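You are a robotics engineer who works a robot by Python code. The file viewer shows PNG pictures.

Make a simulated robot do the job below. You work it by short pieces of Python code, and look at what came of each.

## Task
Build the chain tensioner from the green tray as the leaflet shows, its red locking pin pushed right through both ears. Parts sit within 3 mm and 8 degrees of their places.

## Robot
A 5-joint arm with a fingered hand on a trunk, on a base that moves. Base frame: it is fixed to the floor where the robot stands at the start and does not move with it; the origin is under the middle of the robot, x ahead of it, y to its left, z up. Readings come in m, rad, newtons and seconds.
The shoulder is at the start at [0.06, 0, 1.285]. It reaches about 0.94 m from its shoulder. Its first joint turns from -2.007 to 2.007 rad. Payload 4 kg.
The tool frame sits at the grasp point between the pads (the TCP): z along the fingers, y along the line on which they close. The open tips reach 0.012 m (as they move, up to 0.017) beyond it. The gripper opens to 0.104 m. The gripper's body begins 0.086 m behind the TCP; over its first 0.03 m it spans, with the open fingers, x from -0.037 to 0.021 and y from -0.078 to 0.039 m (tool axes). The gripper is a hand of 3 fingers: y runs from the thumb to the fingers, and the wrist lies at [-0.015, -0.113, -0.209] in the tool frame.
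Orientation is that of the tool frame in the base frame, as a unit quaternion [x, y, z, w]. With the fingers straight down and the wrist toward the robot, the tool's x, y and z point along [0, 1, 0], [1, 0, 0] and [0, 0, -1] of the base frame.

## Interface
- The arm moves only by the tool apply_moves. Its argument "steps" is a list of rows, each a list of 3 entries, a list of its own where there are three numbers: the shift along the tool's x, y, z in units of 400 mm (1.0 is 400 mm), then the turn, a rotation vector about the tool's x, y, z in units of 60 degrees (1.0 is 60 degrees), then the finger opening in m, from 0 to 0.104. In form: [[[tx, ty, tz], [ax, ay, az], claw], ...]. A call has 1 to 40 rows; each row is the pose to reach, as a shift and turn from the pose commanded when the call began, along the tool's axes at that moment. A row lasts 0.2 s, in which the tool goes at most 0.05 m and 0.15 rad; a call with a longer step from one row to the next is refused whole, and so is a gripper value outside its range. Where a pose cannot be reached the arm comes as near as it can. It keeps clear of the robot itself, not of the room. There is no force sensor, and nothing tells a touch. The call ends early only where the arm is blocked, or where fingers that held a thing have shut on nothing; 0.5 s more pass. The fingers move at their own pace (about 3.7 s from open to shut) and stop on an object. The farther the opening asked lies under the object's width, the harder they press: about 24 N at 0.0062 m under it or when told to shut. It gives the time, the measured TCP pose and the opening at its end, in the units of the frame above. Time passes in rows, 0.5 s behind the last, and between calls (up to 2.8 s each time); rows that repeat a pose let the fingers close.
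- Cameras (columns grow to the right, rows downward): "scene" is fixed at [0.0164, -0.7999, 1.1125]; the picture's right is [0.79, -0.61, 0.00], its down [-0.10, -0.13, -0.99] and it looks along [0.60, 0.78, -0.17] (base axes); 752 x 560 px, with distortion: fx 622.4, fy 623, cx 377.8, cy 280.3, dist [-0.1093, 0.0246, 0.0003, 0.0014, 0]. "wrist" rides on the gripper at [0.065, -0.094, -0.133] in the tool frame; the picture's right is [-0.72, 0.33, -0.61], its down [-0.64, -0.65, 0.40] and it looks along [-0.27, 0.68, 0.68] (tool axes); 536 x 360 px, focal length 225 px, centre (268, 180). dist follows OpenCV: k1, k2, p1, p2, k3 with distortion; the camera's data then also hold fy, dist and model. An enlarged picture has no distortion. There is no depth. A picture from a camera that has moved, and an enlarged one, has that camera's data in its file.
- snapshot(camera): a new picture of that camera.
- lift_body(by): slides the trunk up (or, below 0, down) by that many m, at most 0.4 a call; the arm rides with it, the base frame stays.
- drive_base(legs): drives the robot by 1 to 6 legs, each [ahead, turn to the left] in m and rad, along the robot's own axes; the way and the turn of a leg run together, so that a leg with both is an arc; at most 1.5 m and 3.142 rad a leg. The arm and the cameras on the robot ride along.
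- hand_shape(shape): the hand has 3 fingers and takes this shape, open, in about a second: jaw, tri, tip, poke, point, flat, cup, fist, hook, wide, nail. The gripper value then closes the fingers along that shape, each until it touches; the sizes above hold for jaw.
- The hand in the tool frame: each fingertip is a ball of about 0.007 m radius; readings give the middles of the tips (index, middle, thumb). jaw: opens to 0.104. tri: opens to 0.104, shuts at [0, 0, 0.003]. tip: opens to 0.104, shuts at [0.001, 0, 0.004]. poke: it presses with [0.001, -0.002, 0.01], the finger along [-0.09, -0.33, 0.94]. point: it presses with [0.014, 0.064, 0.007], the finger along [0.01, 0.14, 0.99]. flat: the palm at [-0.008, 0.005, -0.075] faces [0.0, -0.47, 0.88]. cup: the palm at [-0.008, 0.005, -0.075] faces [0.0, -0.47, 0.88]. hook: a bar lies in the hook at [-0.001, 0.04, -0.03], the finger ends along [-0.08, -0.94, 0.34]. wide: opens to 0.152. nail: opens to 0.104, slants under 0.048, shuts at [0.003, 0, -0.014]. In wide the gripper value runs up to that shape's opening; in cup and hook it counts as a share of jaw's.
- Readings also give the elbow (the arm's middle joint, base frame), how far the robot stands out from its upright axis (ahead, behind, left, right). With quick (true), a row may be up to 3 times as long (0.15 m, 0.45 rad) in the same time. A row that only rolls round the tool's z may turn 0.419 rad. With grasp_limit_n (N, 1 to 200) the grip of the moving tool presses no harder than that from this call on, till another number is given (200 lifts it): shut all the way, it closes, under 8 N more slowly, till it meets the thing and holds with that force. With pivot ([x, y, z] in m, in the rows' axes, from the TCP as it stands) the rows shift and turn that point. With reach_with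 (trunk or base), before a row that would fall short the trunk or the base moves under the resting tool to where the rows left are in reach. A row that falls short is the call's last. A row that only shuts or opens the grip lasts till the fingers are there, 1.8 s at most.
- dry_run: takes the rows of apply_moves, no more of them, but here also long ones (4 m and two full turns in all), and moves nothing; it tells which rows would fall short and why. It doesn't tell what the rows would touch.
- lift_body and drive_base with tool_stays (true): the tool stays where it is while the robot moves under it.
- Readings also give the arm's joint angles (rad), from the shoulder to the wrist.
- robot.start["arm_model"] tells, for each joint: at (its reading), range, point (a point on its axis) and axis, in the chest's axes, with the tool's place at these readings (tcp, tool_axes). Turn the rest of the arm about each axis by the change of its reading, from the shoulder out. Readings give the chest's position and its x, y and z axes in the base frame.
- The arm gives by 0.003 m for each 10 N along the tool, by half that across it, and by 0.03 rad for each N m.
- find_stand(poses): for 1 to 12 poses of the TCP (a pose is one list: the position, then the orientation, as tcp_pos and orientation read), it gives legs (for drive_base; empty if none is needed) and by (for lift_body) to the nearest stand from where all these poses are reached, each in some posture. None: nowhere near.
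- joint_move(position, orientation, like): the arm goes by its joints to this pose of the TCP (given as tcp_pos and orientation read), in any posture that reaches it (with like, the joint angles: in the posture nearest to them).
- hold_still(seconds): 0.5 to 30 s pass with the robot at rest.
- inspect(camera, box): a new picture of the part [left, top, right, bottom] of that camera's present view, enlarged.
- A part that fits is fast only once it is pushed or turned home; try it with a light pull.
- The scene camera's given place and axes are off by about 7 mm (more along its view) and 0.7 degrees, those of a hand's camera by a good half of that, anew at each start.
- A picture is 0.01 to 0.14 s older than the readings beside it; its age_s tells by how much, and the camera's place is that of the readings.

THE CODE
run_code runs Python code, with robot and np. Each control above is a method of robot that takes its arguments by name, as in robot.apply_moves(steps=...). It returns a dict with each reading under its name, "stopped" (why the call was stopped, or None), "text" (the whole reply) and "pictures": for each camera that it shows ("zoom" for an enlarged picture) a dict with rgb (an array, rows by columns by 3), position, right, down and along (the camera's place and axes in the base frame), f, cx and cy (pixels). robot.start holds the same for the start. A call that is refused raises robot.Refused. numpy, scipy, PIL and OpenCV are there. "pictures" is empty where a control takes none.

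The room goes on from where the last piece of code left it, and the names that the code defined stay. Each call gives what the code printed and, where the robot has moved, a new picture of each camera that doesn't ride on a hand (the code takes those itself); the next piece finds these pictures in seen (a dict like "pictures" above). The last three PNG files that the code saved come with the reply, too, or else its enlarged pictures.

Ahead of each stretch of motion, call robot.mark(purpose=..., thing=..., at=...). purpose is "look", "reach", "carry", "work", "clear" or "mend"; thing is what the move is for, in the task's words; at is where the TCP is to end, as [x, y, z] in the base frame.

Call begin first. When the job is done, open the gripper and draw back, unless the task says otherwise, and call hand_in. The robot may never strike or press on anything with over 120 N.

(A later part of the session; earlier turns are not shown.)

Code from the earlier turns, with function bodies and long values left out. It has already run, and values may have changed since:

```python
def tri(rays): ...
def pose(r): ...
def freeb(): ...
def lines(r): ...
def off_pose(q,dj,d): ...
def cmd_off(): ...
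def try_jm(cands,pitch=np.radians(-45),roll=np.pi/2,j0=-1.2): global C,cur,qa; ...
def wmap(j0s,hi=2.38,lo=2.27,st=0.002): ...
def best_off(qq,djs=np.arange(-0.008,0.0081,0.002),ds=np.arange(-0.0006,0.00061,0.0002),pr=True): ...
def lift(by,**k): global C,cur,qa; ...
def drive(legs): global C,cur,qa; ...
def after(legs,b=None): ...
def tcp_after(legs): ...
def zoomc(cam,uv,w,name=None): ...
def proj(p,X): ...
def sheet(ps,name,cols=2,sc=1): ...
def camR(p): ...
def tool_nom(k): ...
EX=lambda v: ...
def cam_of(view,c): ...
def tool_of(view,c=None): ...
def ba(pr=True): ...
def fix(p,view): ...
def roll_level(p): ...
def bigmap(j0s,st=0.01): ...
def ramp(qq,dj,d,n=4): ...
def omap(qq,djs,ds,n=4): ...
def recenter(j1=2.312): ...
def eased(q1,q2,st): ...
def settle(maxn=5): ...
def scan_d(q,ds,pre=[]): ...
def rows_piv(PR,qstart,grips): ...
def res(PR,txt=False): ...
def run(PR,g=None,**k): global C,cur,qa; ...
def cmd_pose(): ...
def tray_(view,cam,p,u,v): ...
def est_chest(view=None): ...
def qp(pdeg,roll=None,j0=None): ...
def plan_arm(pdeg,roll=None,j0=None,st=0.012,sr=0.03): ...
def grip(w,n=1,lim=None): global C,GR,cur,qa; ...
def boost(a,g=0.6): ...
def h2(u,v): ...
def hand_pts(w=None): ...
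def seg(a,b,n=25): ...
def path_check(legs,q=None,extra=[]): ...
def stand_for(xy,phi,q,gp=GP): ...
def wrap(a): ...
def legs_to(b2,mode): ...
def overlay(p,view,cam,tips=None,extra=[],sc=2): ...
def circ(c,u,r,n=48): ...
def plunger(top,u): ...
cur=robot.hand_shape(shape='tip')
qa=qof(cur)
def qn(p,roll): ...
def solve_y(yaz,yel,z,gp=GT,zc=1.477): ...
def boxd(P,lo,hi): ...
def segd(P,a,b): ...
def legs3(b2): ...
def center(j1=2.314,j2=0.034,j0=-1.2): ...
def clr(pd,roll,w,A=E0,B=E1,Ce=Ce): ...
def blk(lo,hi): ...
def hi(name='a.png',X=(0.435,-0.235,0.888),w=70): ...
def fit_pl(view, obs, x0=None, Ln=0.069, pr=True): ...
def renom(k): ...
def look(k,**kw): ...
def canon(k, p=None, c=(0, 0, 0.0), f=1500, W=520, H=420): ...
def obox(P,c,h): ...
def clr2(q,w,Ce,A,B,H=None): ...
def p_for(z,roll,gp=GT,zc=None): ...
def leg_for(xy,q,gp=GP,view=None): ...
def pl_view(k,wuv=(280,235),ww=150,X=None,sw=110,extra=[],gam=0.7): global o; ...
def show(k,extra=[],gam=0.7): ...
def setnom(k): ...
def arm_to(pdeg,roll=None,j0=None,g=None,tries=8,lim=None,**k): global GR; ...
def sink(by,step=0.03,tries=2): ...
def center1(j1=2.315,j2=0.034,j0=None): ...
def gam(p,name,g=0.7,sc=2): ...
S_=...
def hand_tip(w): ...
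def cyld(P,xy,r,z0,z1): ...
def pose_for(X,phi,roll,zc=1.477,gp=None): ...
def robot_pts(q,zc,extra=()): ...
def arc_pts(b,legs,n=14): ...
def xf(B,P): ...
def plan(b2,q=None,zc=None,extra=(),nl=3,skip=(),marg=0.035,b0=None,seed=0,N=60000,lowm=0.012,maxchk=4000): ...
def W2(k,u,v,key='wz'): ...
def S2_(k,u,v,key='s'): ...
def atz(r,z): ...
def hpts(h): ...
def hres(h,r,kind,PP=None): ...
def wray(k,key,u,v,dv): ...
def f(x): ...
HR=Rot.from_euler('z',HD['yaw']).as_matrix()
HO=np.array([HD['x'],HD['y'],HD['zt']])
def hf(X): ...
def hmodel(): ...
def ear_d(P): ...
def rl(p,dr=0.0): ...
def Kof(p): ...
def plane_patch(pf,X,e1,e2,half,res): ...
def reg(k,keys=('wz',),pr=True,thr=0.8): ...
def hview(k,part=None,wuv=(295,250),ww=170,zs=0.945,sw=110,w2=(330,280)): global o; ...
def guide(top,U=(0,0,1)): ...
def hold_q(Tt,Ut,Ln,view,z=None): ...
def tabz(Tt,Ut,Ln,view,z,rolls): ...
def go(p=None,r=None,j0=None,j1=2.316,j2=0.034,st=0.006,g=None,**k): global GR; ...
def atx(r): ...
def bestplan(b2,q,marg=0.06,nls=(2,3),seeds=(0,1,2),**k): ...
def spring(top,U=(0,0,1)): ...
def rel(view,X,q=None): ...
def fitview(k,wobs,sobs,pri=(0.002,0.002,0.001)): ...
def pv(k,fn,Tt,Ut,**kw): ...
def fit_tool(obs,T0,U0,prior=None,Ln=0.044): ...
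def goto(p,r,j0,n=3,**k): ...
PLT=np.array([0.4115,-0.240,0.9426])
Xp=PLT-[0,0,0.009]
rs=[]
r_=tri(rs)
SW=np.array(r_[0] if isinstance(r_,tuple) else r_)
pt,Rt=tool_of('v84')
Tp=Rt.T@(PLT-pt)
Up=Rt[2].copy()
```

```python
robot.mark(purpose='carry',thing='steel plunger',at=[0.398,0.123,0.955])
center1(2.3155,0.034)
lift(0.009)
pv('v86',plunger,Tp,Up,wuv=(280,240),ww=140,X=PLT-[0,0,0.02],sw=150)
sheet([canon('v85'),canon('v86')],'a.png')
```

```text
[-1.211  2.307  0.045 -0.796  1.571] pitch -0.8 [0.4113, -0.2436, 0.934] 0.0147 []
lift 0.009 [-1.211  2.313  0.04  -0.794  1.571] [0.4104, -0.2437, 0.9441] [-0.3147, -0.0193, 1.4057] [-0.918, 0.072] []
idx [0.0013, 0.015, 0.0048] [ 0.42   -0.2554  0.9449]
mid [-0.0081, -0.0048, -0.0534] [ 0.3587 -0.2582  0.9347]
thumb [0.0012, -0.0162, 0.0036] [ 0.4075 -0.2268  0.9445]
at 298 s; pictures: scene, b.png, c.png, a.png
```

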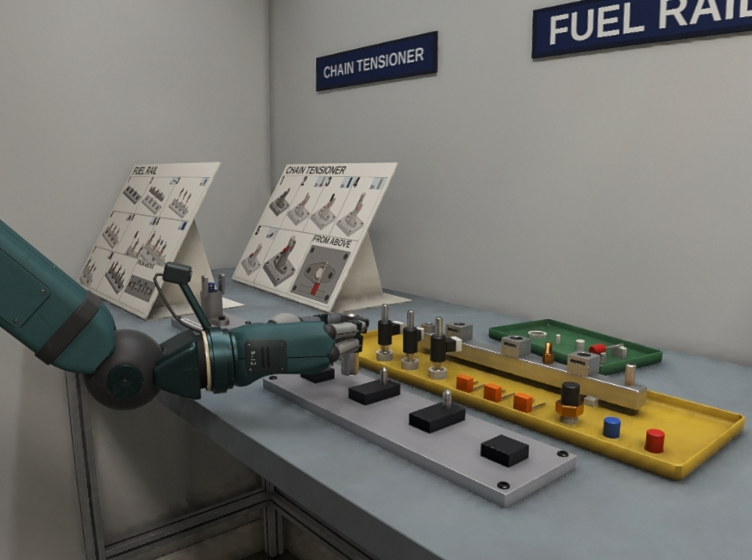

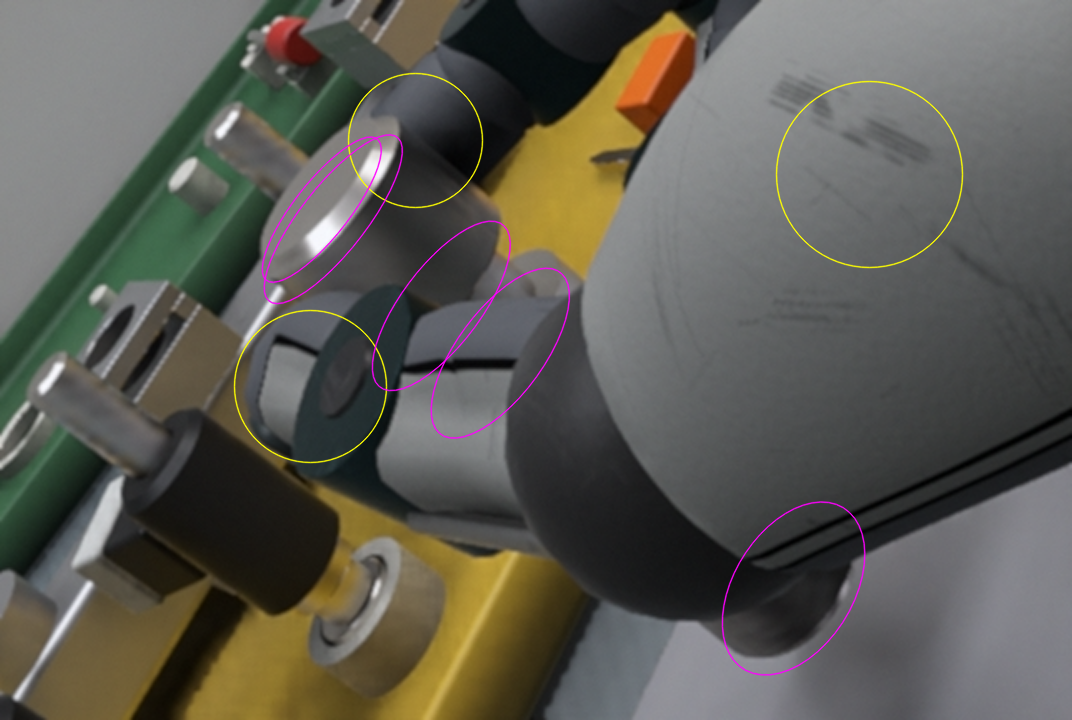

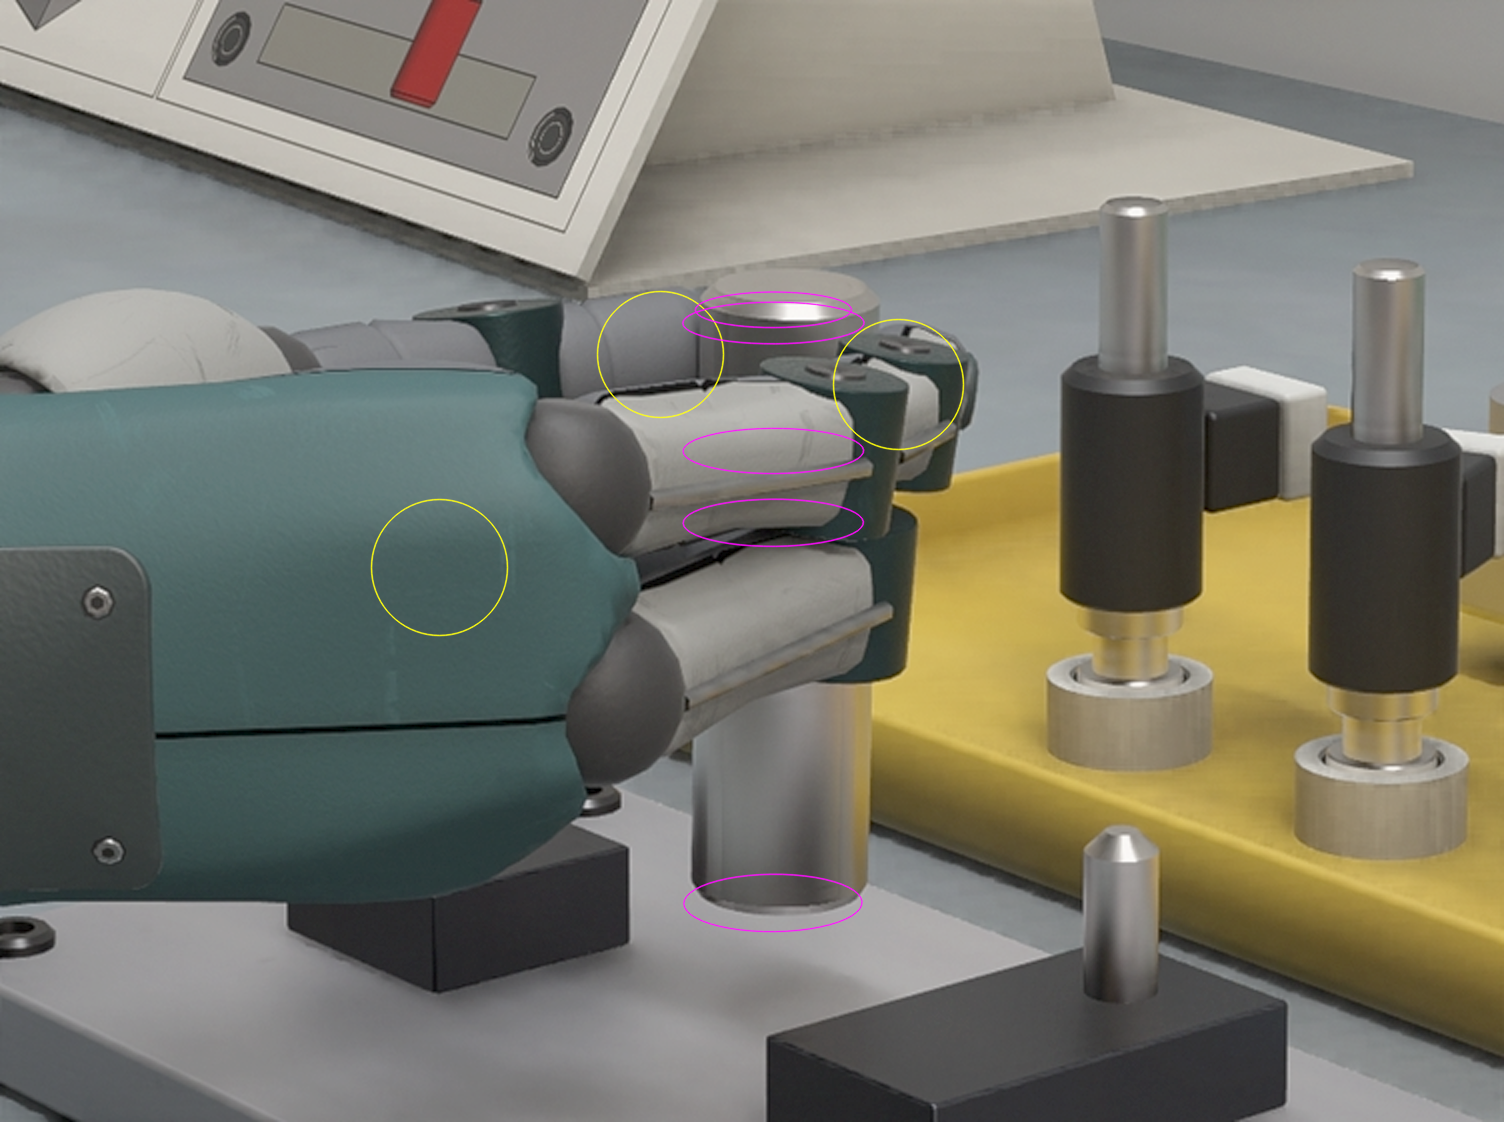

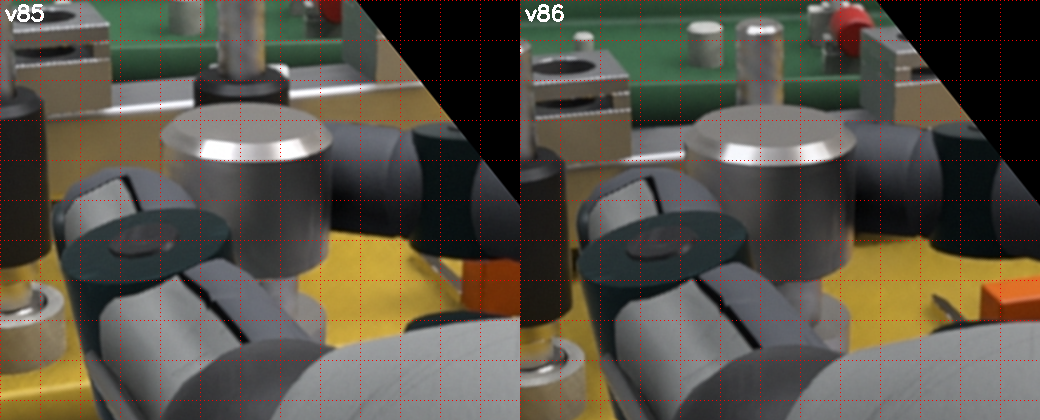

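```python
fitview('v86',[],[(SW,108,851)],pri=(0.001,0.001,0.001))
ob86=[('v86','w',320,190,'c',0,0),('v86','w',400,122,'s',0,0.01),('v86','w',495,208,'s',0,0.01),('v86','w',270,286,'s',0,0.01),('v86','w',710,630,'s',0,0.01),('v86','s',789,288,'c',0,0),('v86','s',700,340,'s',0,0.01),('v86','s',692,870,'s',0,0.01),('v86','s',868,870,'s',0,0.01),('v86','s',872,700,'s',0,0.01)]
Tp,Up=fit_tool(ob86,Tp,Up,Ln=0.07)
print(sink(0.072,step=0.019))
pv('v87',plunger,Tp,Up,wuv=(280,240),ww=140,X=np.array(cur['tcp_pos'])-[0,0,0.02],sw=150)
sheet([canon('v86'),canon('v87')],'a.png')
```

```text
dv [0.     0.0004 0.001 ] [ 0.23 -0.11  0.04]
res [-0.07 -0.34  0.21  0.32 -0.16  0.23 -0.04  0.02  0.32  0.22 -0.14 -0.01 -0.06  0.04]
tool top [0.0095 0.0016 0.0037] axis [0.9996 0.0203 0.0205] ang -1.2 end [-0.0605  0.0002  0.0023]
lift 0.018 [-1.211  2.311  0.042 -0.794  1.571] [0.4113, -0.2441, 0.9603] [-0.3151, -0.0196, 1.4222] [-0.936, 0.054] []
lift 0.018 [-1.211  2.311  0.044 -0.796  1.571] [0.4119, -0.2431, 0.9793] [-0.3139, -0.019, 1.4414] [-0.954, 0.036] []
lift 0.018 [-1.211  2.313  0.038 -0.794  1.571] [0.4124, -0.2418, 0.9965] [-0.315, -0.0198, 1.4592] [-0.972, 0.018] []
lift 0.018 [-1.211  2.311  0.044 -0.798  1.571] [0.4104, -0.2416, 1.0152] [-0.3136, -0.0197, 1.4782] [-0.99, 0.0] []
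True
idx [0.0002, 0.0143, 0.0036] [ 0.4191 -0.2545  1.0161]
mid [-0.0081, -0.0048, -0.0534] [ 0.3592 -0.2575  1.0069]
thumb [0.0017, -0.0169, 0.0033] [ 0.4074 -0.2255  1.0173]
at 302 s; pictures: scene, b.png, c.png, a.png
```

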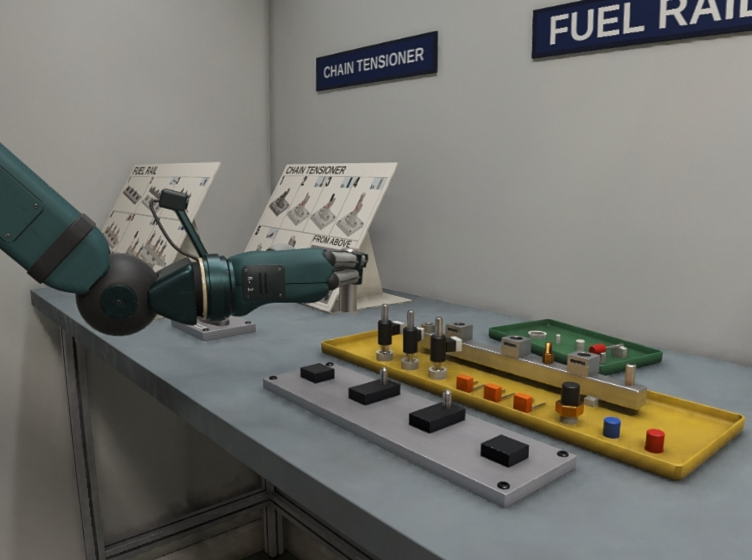

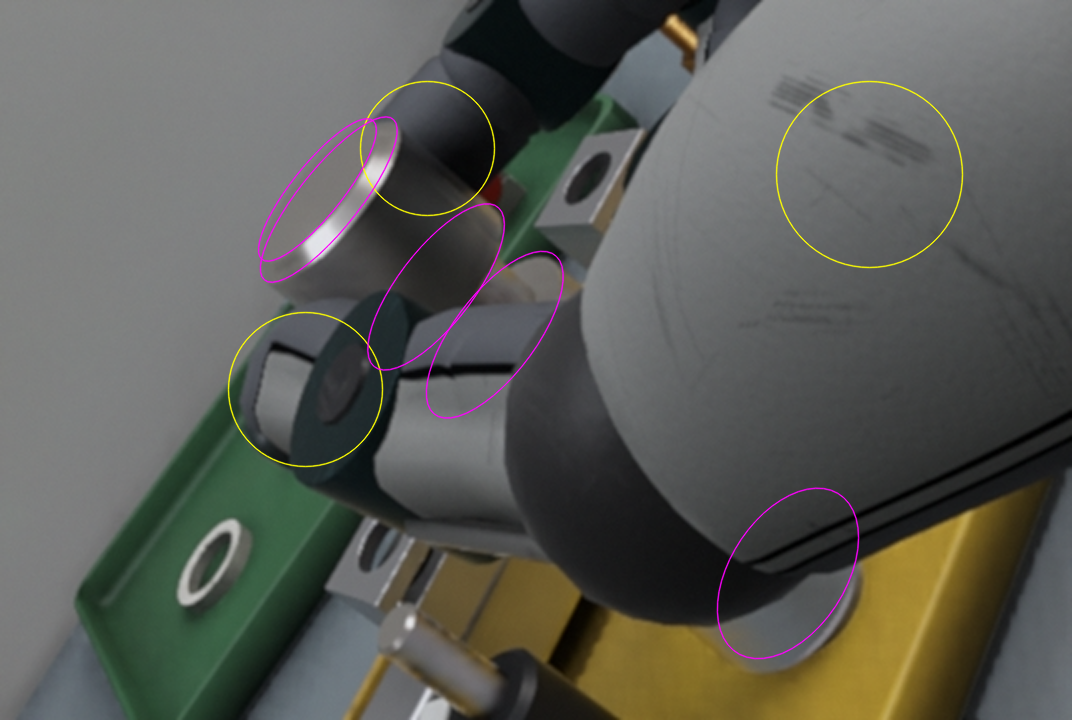

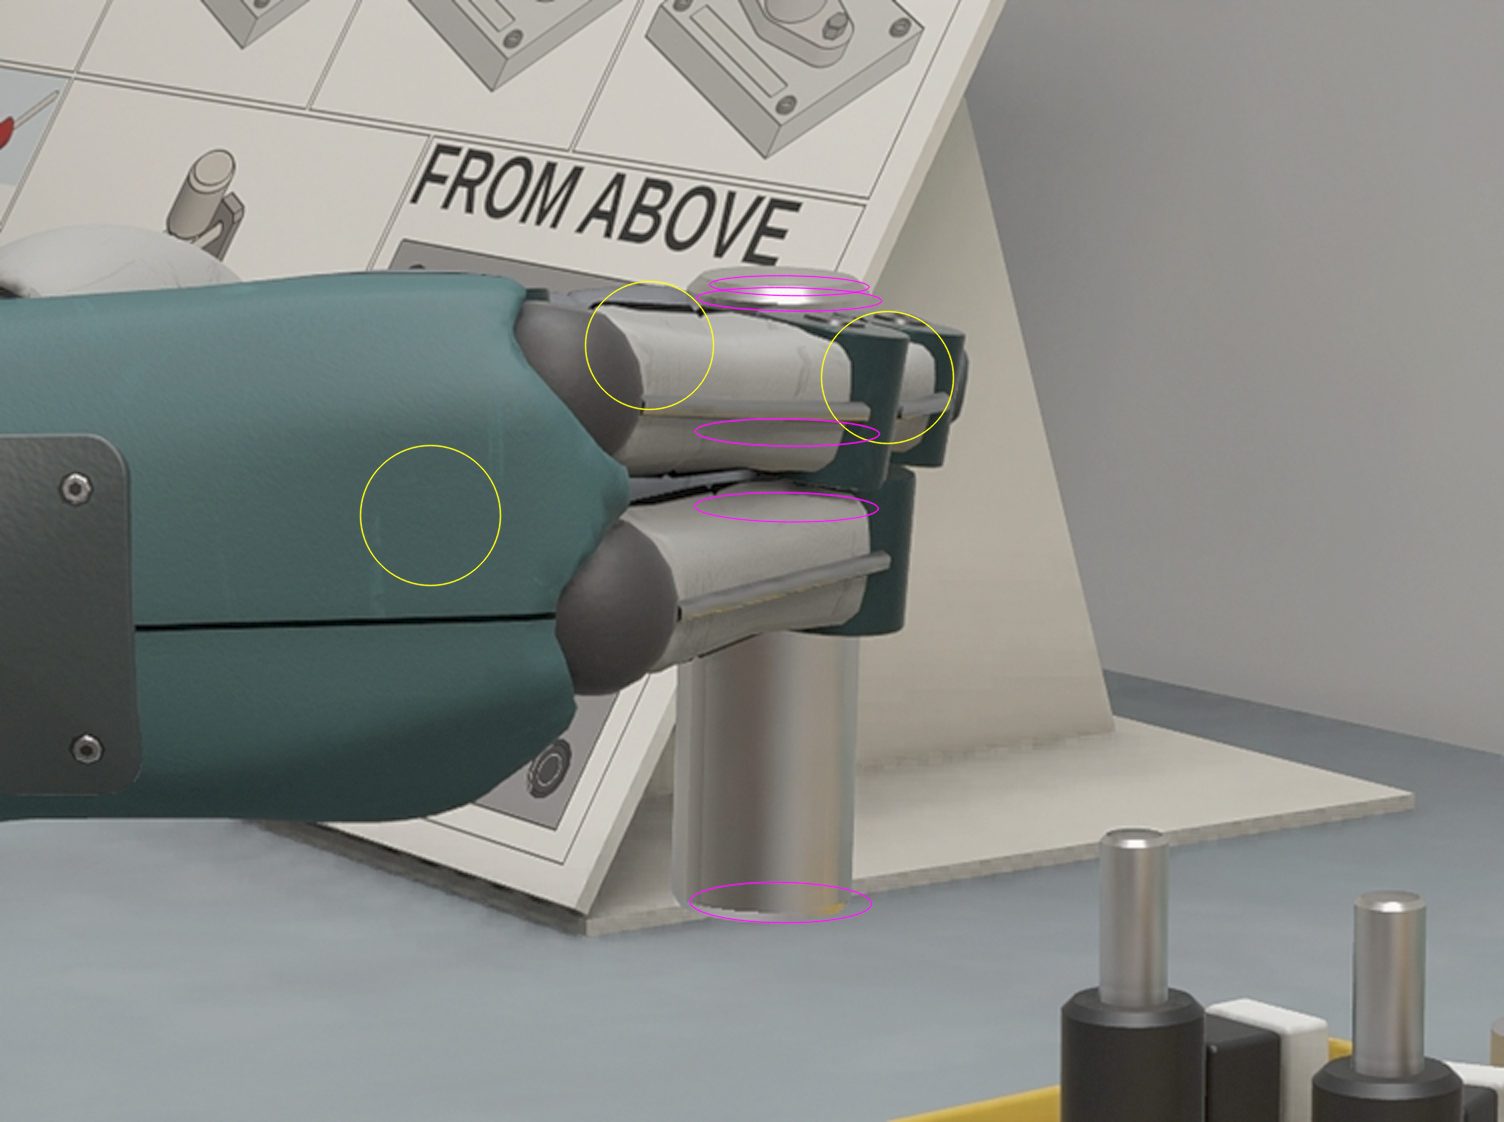

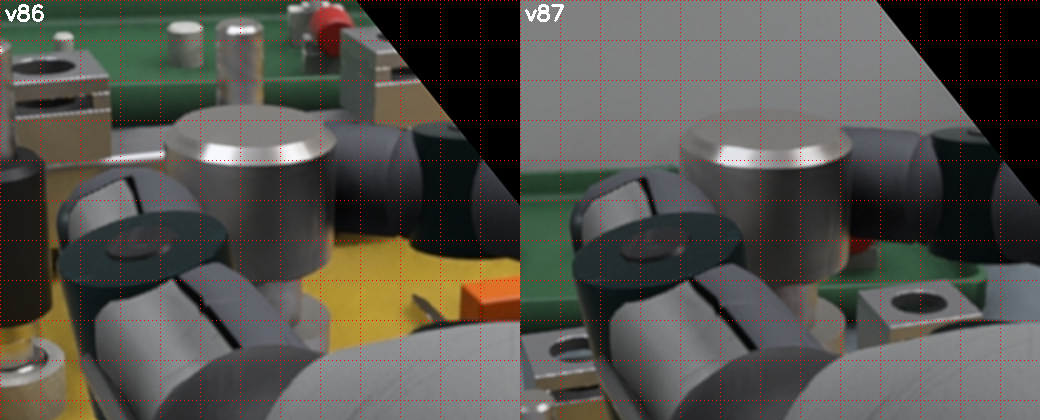

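```python
pB=Tp-Up*0.07
lg=leg_for(HO,qa,pB,'v87');print(lg)
drive([lg])
hview('v88',(plunger,Tp,Up,0.07),wuv=(295,258),ww=170,zs=0.975,sw=130,w2=(330,296))
sheet([canon('v87'),canon('v88')],'a.png')
```

```text
error radial -0.1101 left 0.3505  z 0.9552
[-0.2246  0.197 ]
drive [-0.3545, 0.1984, -1.284] [-1.211  2.306  0.052 -0.801  1.571] [0.3999, 0.1229, 1.0151] [] dt 2.0
reg [('bR', 0.99, 0.1), ('bL', 0.99, 0.03), ('RL', 1.0, 0.05), ('lab1', 0.99, 0.06)] [ 0.0007 -0.0008  0.0012 -0.0013 -0.001  -0.001 ]
pred bottom [ 0.0006 -0.0024  0.9566] U [ 0.0123 -0.0045  0.9999]
pinch [ 0.0001 -0.0004  1.0171] [[0.0002, 0.0143, 0.0036], [-0.0081, -0.0048, -0.0534], [0.0017, -0.0169, 0.0033]]
at 304 s; pictures: scene, b.png, c.png, a.png
```

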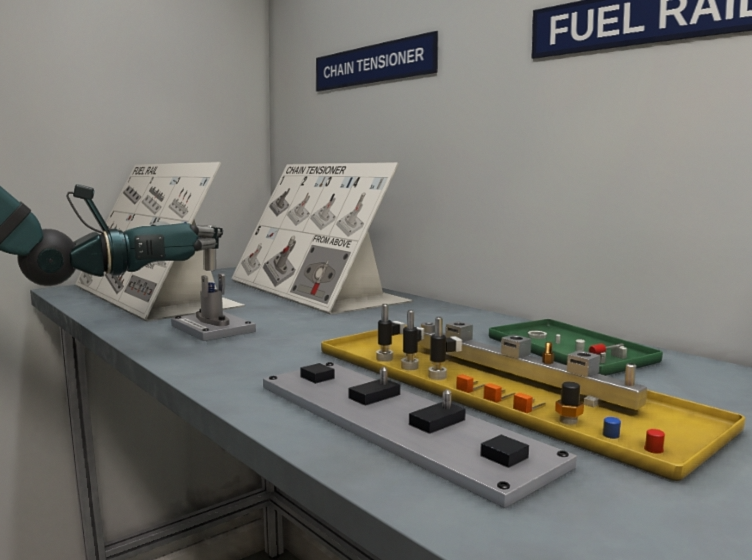

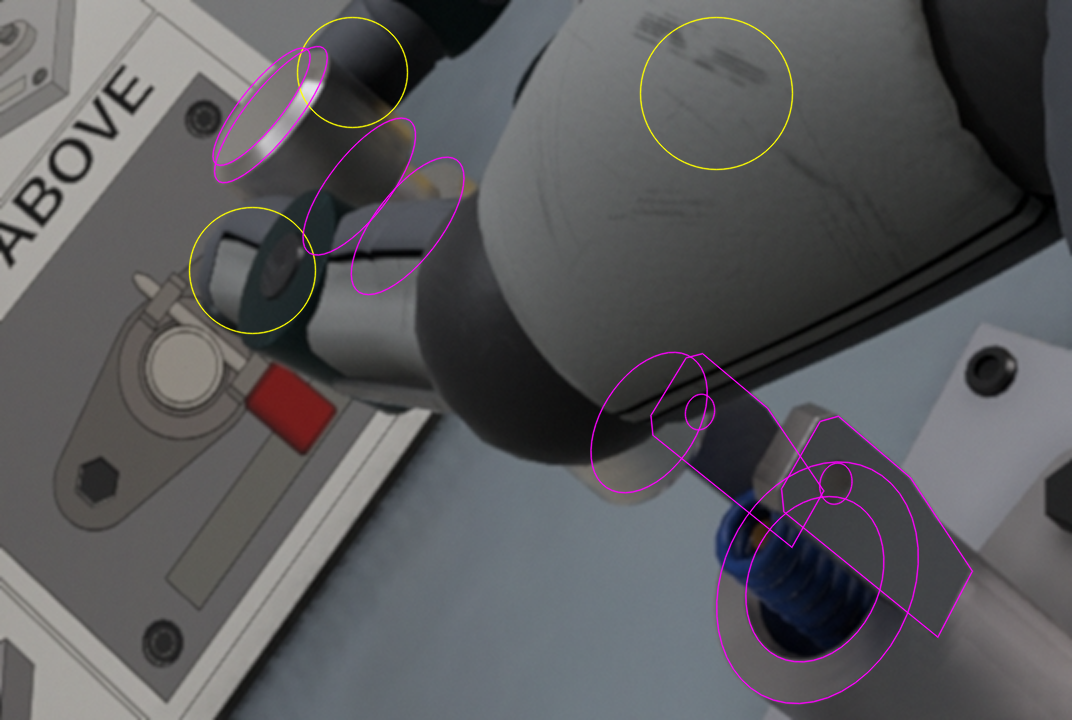

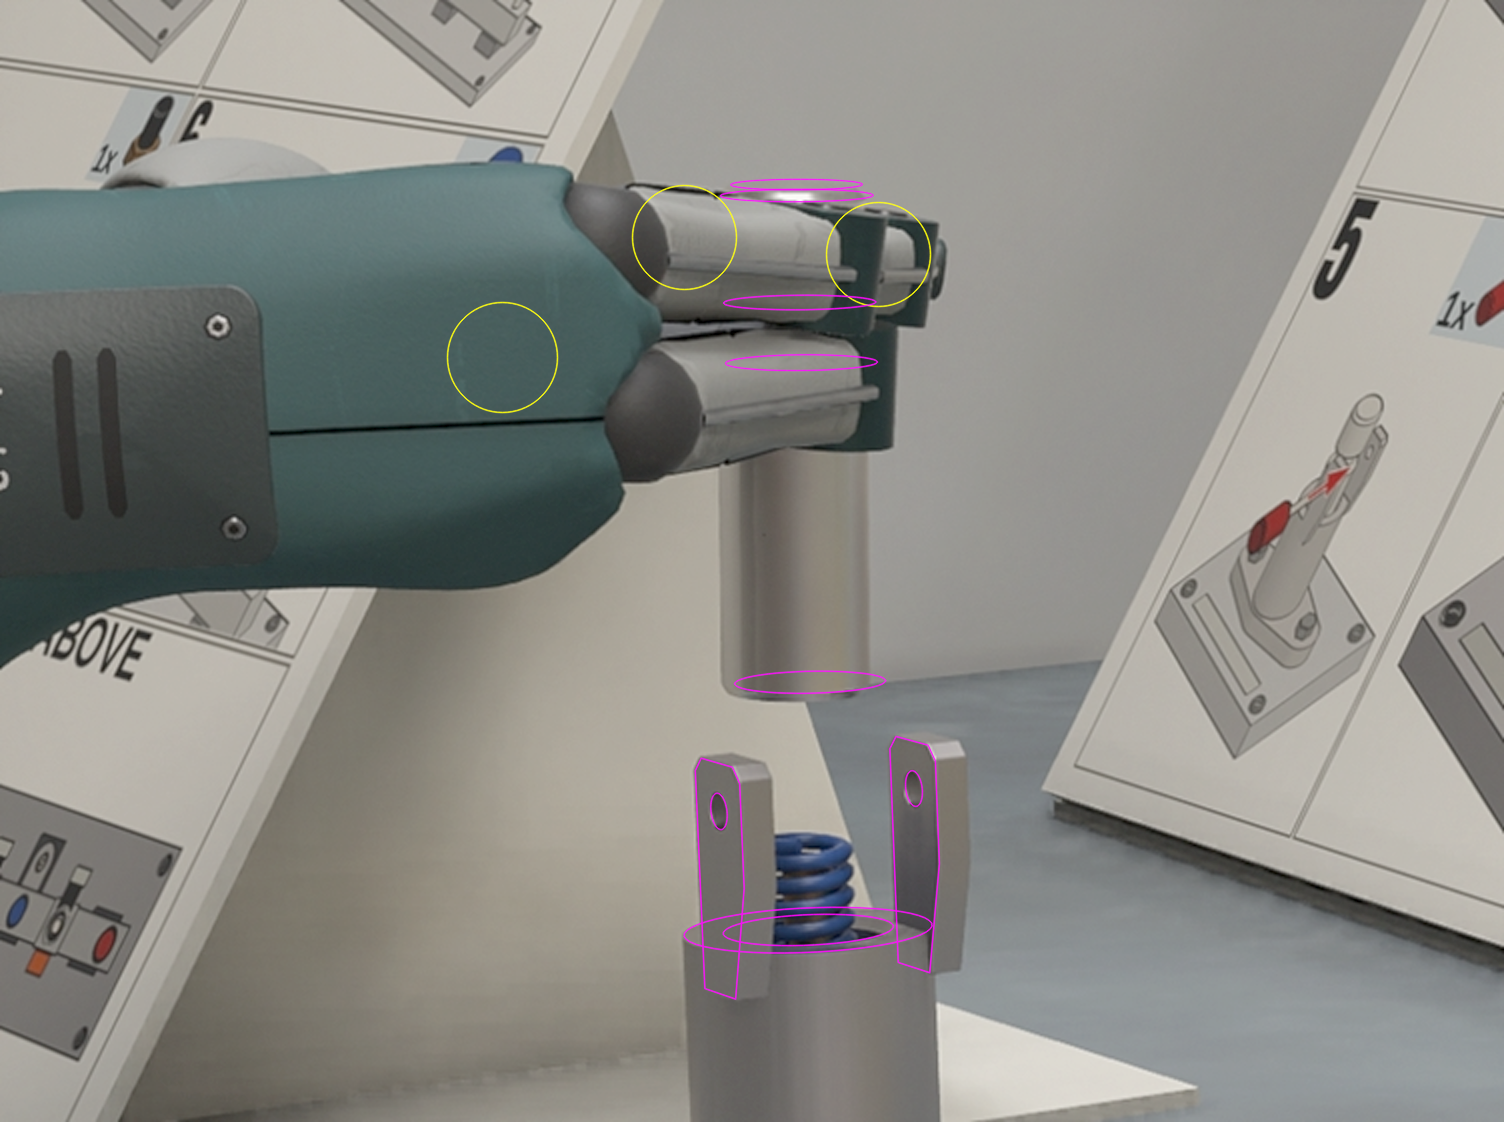

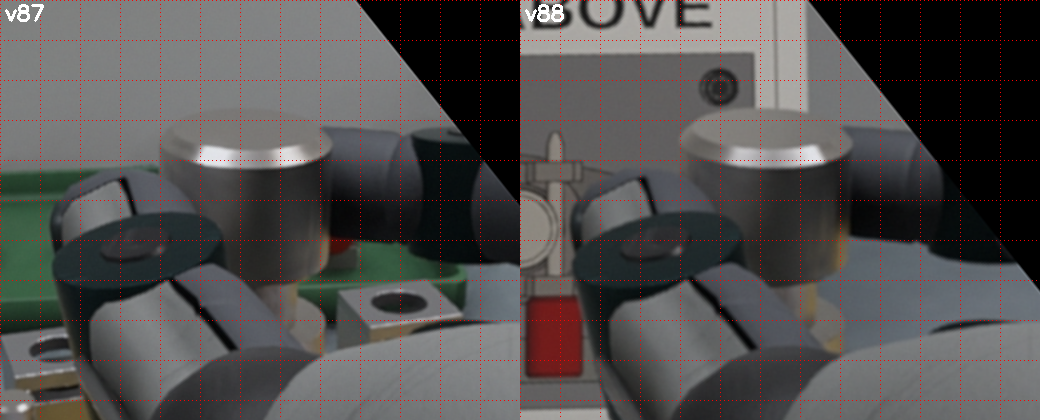

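```python
ob=[('v88','w',263,110,'c',0,0),('v88','w',330,56,'s',0,0.01),('v88','w',225,188,'s',0,0.01),('v88','w',567,466,'s',0,0.01),('v88','w',605,497,'s',0,0.01),('v88','w',650,498,'r',0.0685,0.01),('v88','s',791,187,'c',0,0),('v88','s',719,480,'s',0,0.01),('v88','s',721,680,'s',0,0.01),('v88','s',868,470,'s',0,0.01),('v88','s',871,680,'s',0,0.01),('v88','s',796,701,'r',0.07,0.009)]
Tp,Up=fit_tool(ob,Tp,Up,Ln=0.07)
pt,Rt=tool_of('v88');print('bottom',hf(pt+Rt@(Tp-Up*0.07)),'top',hf(pt+Rt@Tp),(Rt@Up)@HR)
show('v88',plunger(pt+Rt@Tp,Rt@Up)+spring([HO[0],HO[1],0.935])[:1])
```

```text
res [ 0.06  0.03  0.01  0.06 -0.03 -0.03 -0.02  0.22 -0.02  0.02  0.01 -0.06 -0.01 -0.08  0.09  0.12]
tool top [0.009  0.001  0.0033] axis [0.999  0.0382 0.0242] ang -1.4 end [-0.0609 -0.0017  0.0016]
bottom [-0.0009 -0.0012  0.9562] top [ 0.0008 -0.0025  1.0262] [ 0.0241 -0.0184  0.9995]
at 304 s; pictures: b.png, c.png
```

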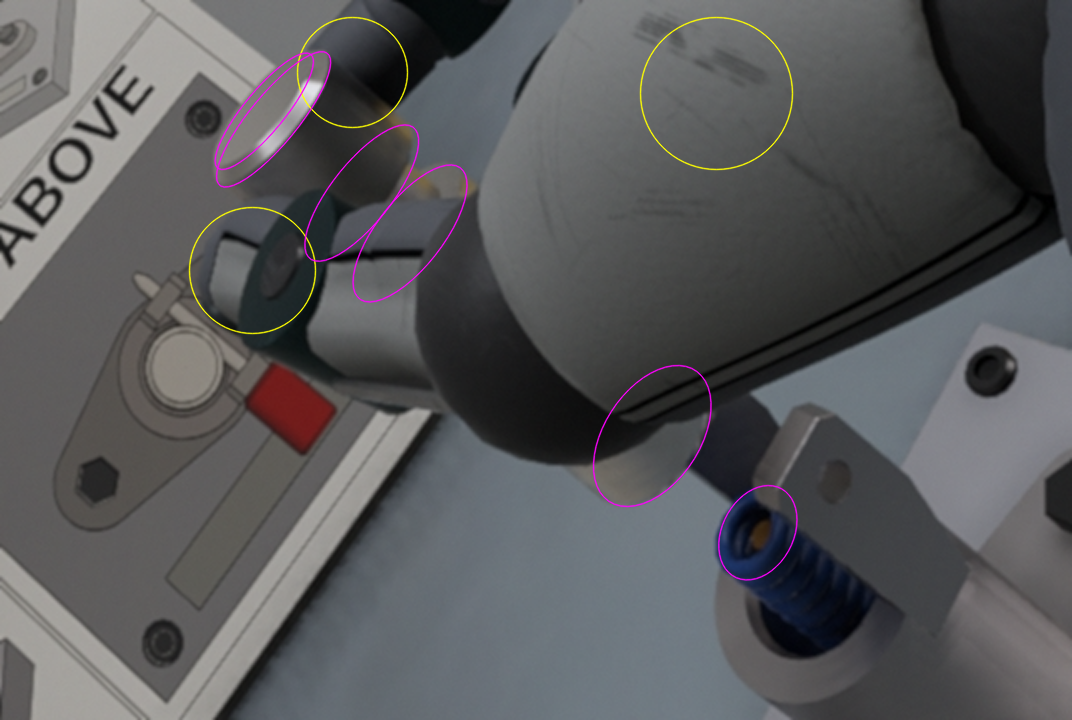

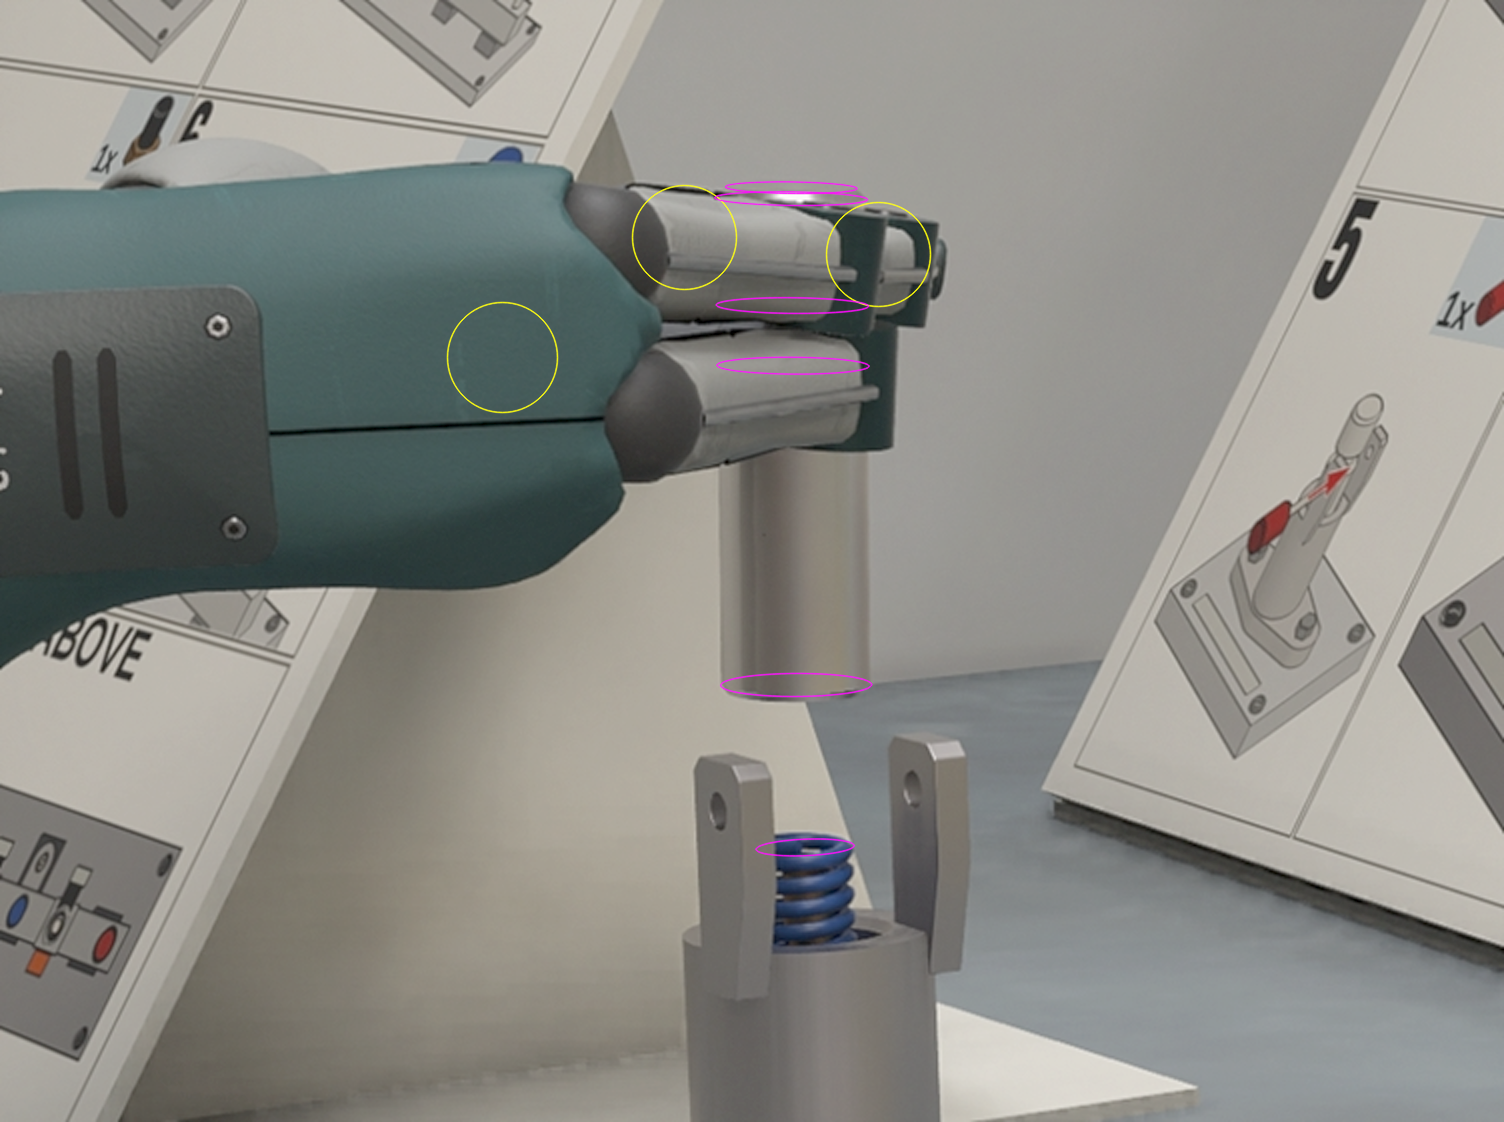

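```python
go(-1.6,1.565,j0=-1.2133,j1=2.315,j2=0.034)
pt,Rt=pose(cur);zb=(pt+Rt@(Tp-Up*0.07))[2]+0.0015;print(zb)
sink(0.939-zb,step=0.021)
hview('v89',(plunger,Tp,Up,0.07),wuv=(295,258),ww=170,zs=0.96,sw=110,w2=(330,296))
```

```text
[-1.211  2.304  0.054 -0.808  1.566] pitch -1.2 [0.3989, 0.1225, 1.0175] 0.0122 ["stopped in row 5: the arm was blocked (arm near the robot's body); the commanded pose is now the measured one"]
0.958123081268275
lift -0.019123081268275 [-1.211  2.306  0.051 -0.806  1.566] [0.3995, 0.1226, 0.9975] [-0.3559, 0.1985, 1.4589] [-0.972, 0.018] []
reg [('bR', 0.99, 0.03), ('bR', 0.99, 0.03), ('bL', 1.0, 0.02), ('RL', 1.0, 0.05), ('lab1', 0.99, 0.01), ('lab2', 0.99, 0.0)] [ 0.0006 -0.0004  0.0014 -0.0012 -0.001  -0.0008]
pred bottom [-0.     -0.0014  0.9391] U [ 0.0185 -0.0132  0.9997]
pinch [ 0.0007 -0.0003  1.    ] [[0.0002, 0.0143, 0.0036], [-0.0081, -0.0048, -0.0534], [0.0003, -0.017, 0.0046]]
at 306 s; pictures: scene, a.png, b.png, c.png
```

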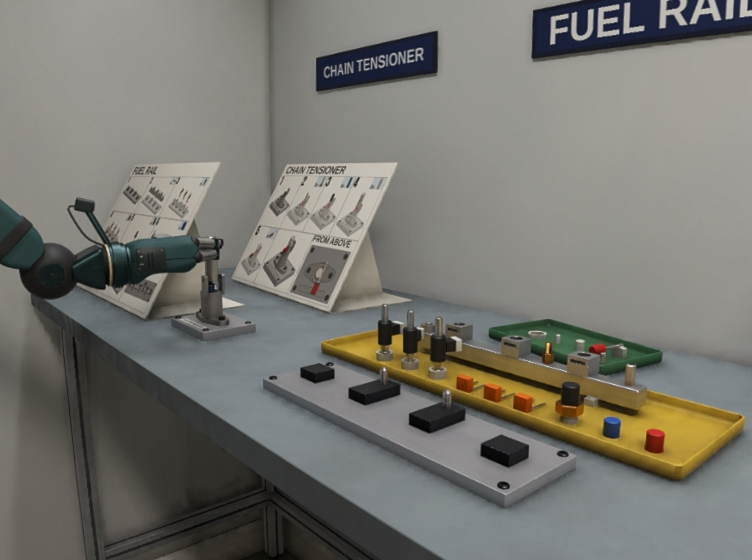

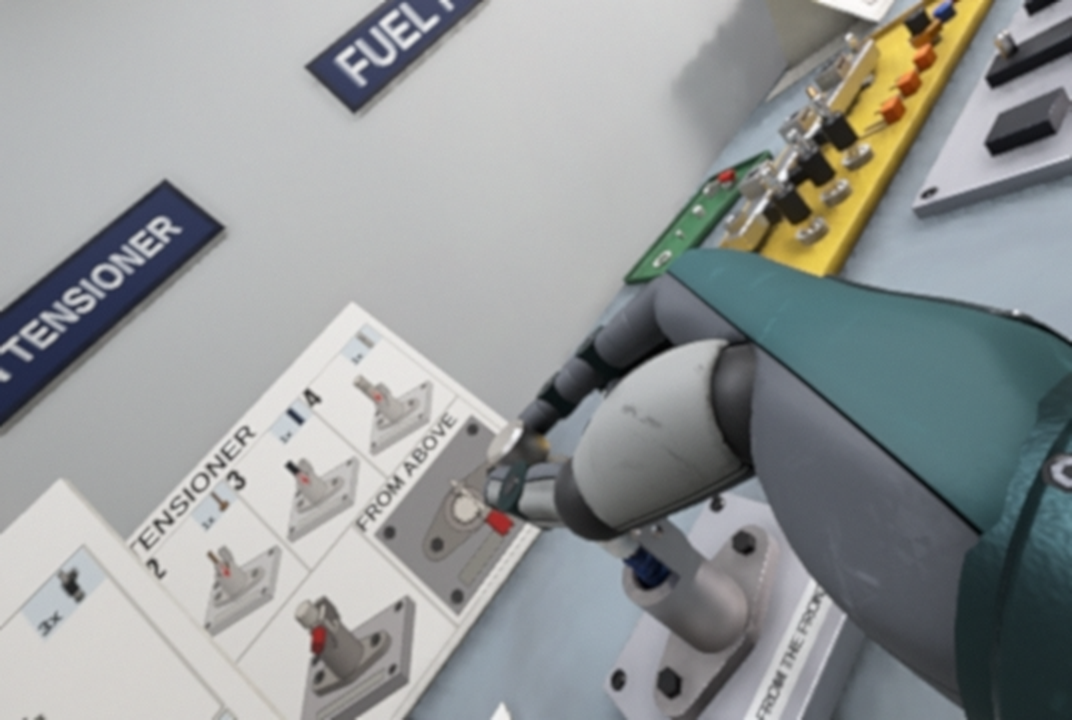

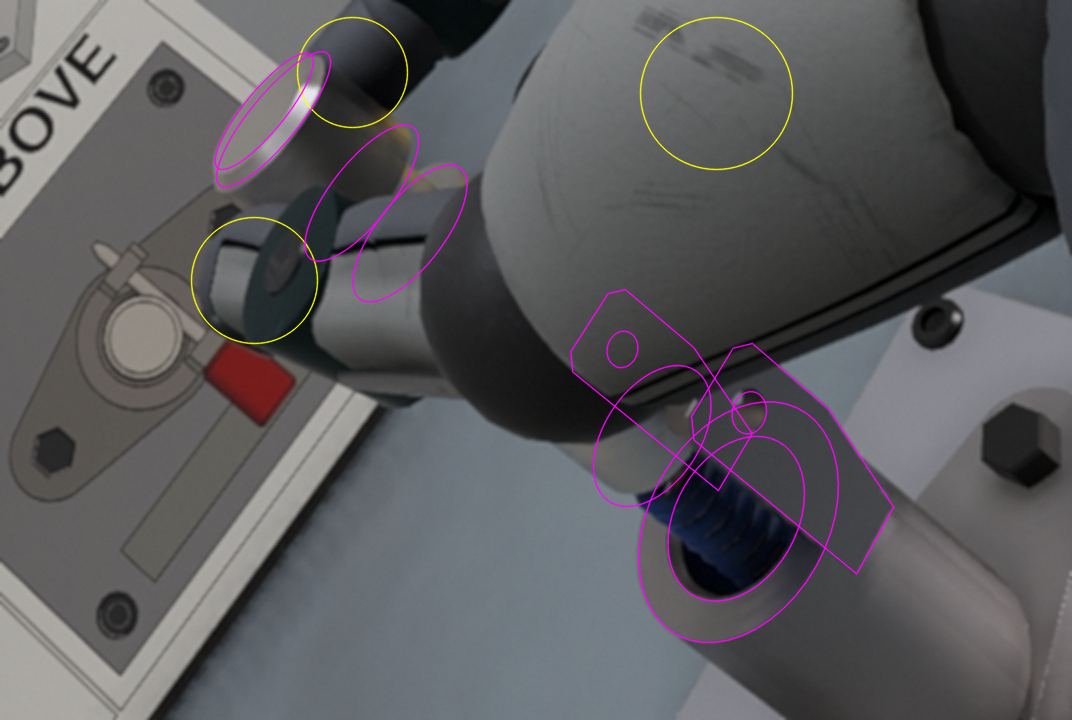

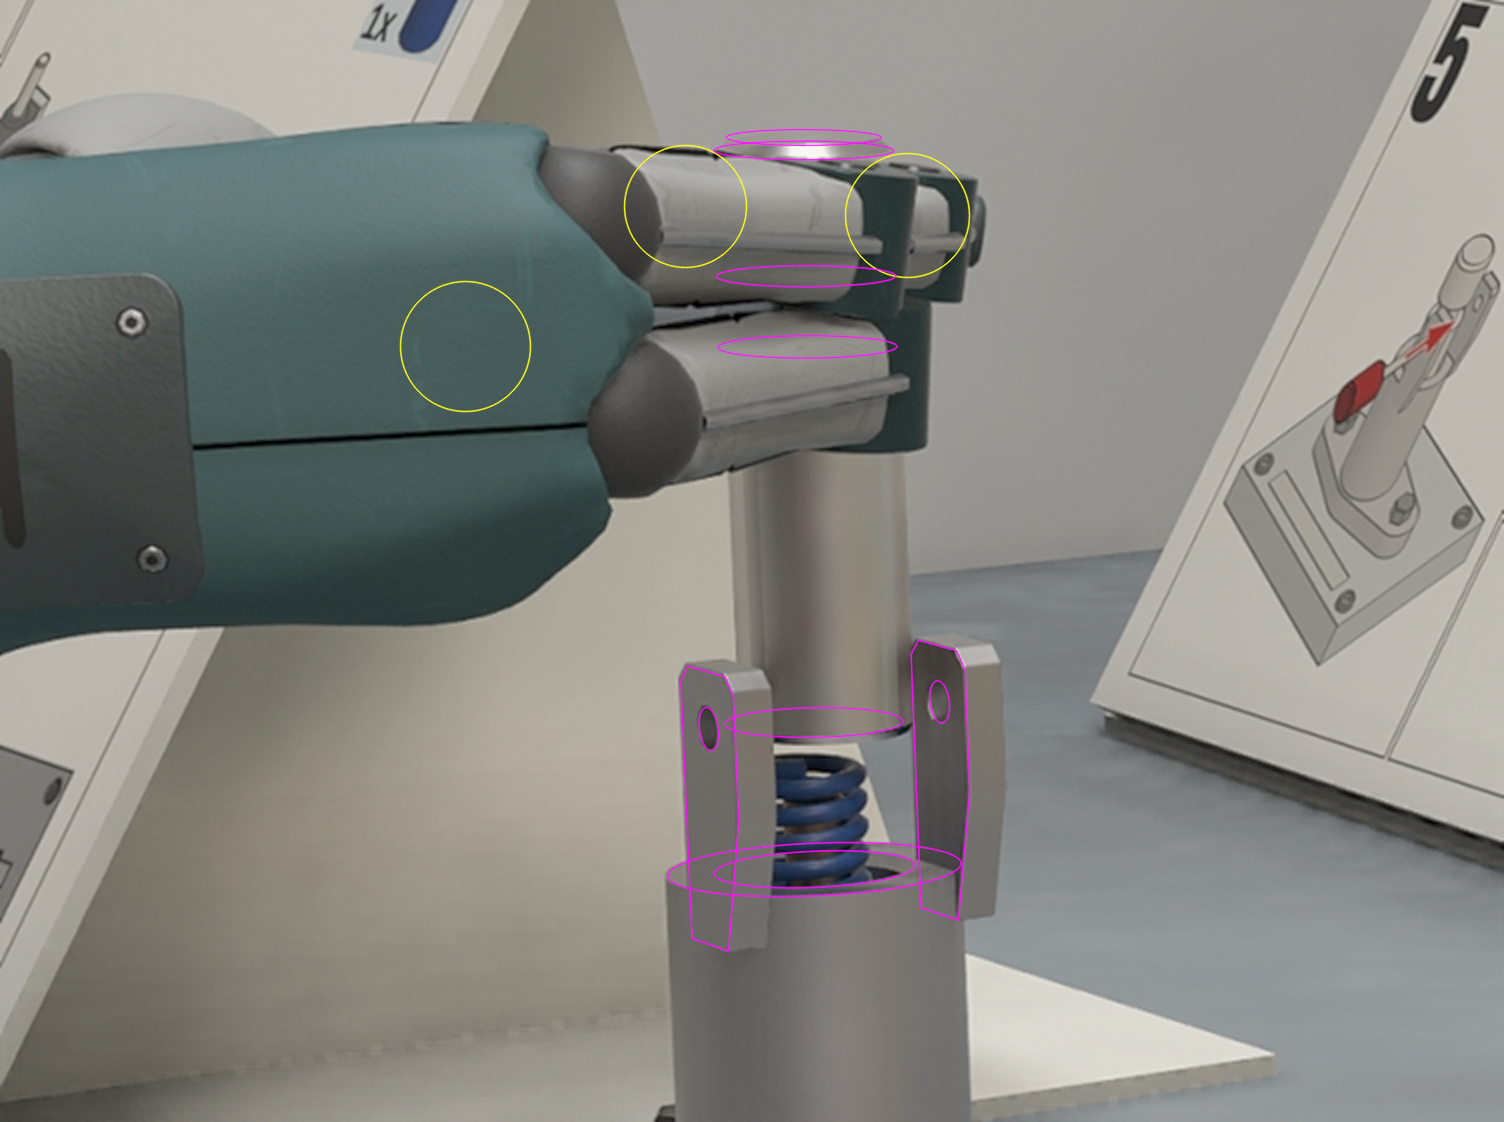

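```python
ob=[('v89','w',264,111,'c',0,0),('v89','w',560,445,'s',0,0.01),('v89','w',605,482,'s',0,0.01),('v89','w',635,493,'r',0.0685,0.01),('v89','s',804,137,'c',0,0),('v89','s',729,490,'s',0,0.01),('v89','s',736,655,'s',0,0.01),('v89','s',904,470,'s',0,0.01),('v89','s',914,725,'s',0,0.01),('v89','s',826,743,'r',0.07,0.009)]
Tp,Up=fit_tool(ob,Tp,Up,Ln=0.07)
pt,Rt=tool_of('v89');B=hf(pt+Rt@(Tp-Up*0.07));print('bottom',B,'top',hf(pt+Rt@Tp),(Rt@Up)@HR)
center1(2.3155,0.034,qa[0]+B[1]/0.7)
hview('v90',(plunger,Tp,Up,0.07),wuv=(295,258),ww=170,zs=0.96,sw=110,w2=(330,296))
```

```text
res [-0.01 -0.08  0.05 -0.18  0.05  0.23 -0.03  0.06  0.04 -0.07 -0.12 -0.09 -0.01  0.16]
tool top [0.009  0.001  0.0034] axis [0.9996 0.012  0.0274] ang -1.6 end [-0.061   0.0001  0.0015]
bottom [ 0.0007 -0.0031  0.939 ] top [ 0.0013 -0.0023  1.009 ] [0.0086 0.0113 0.9999]
[-1.213  2.313  0.042 -0.805  1.566] pitch -1.2 [0.3992, 0.1236, 0.9989] 0.0142 []
reg [('bR', 0.99, 0.03), ('bR', 0.99, 0.03), ('bL', 1.0, 0.02), ('RL', 1.0, 0.05), ('lab1', 0.99, 0.01), ('lab2', 0.99, 0.01)] [ 0.0008 -0.0005  0.0013 -0.0013 -0.001  -0.0008]
pred bottom [-0.0001 -0.0019  0.9381] U [0.0084 0.0113 0.9999]
pinch [-0.0002  0.0009  0.9991] [[0.0002, 0.0143, 0.0036], [-0.0081, -0.0048, -0.0534], [0.0008, -0.0172, 0.0026]]
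at 308 s; pictures: scene, a.png, b.png, c.png
```

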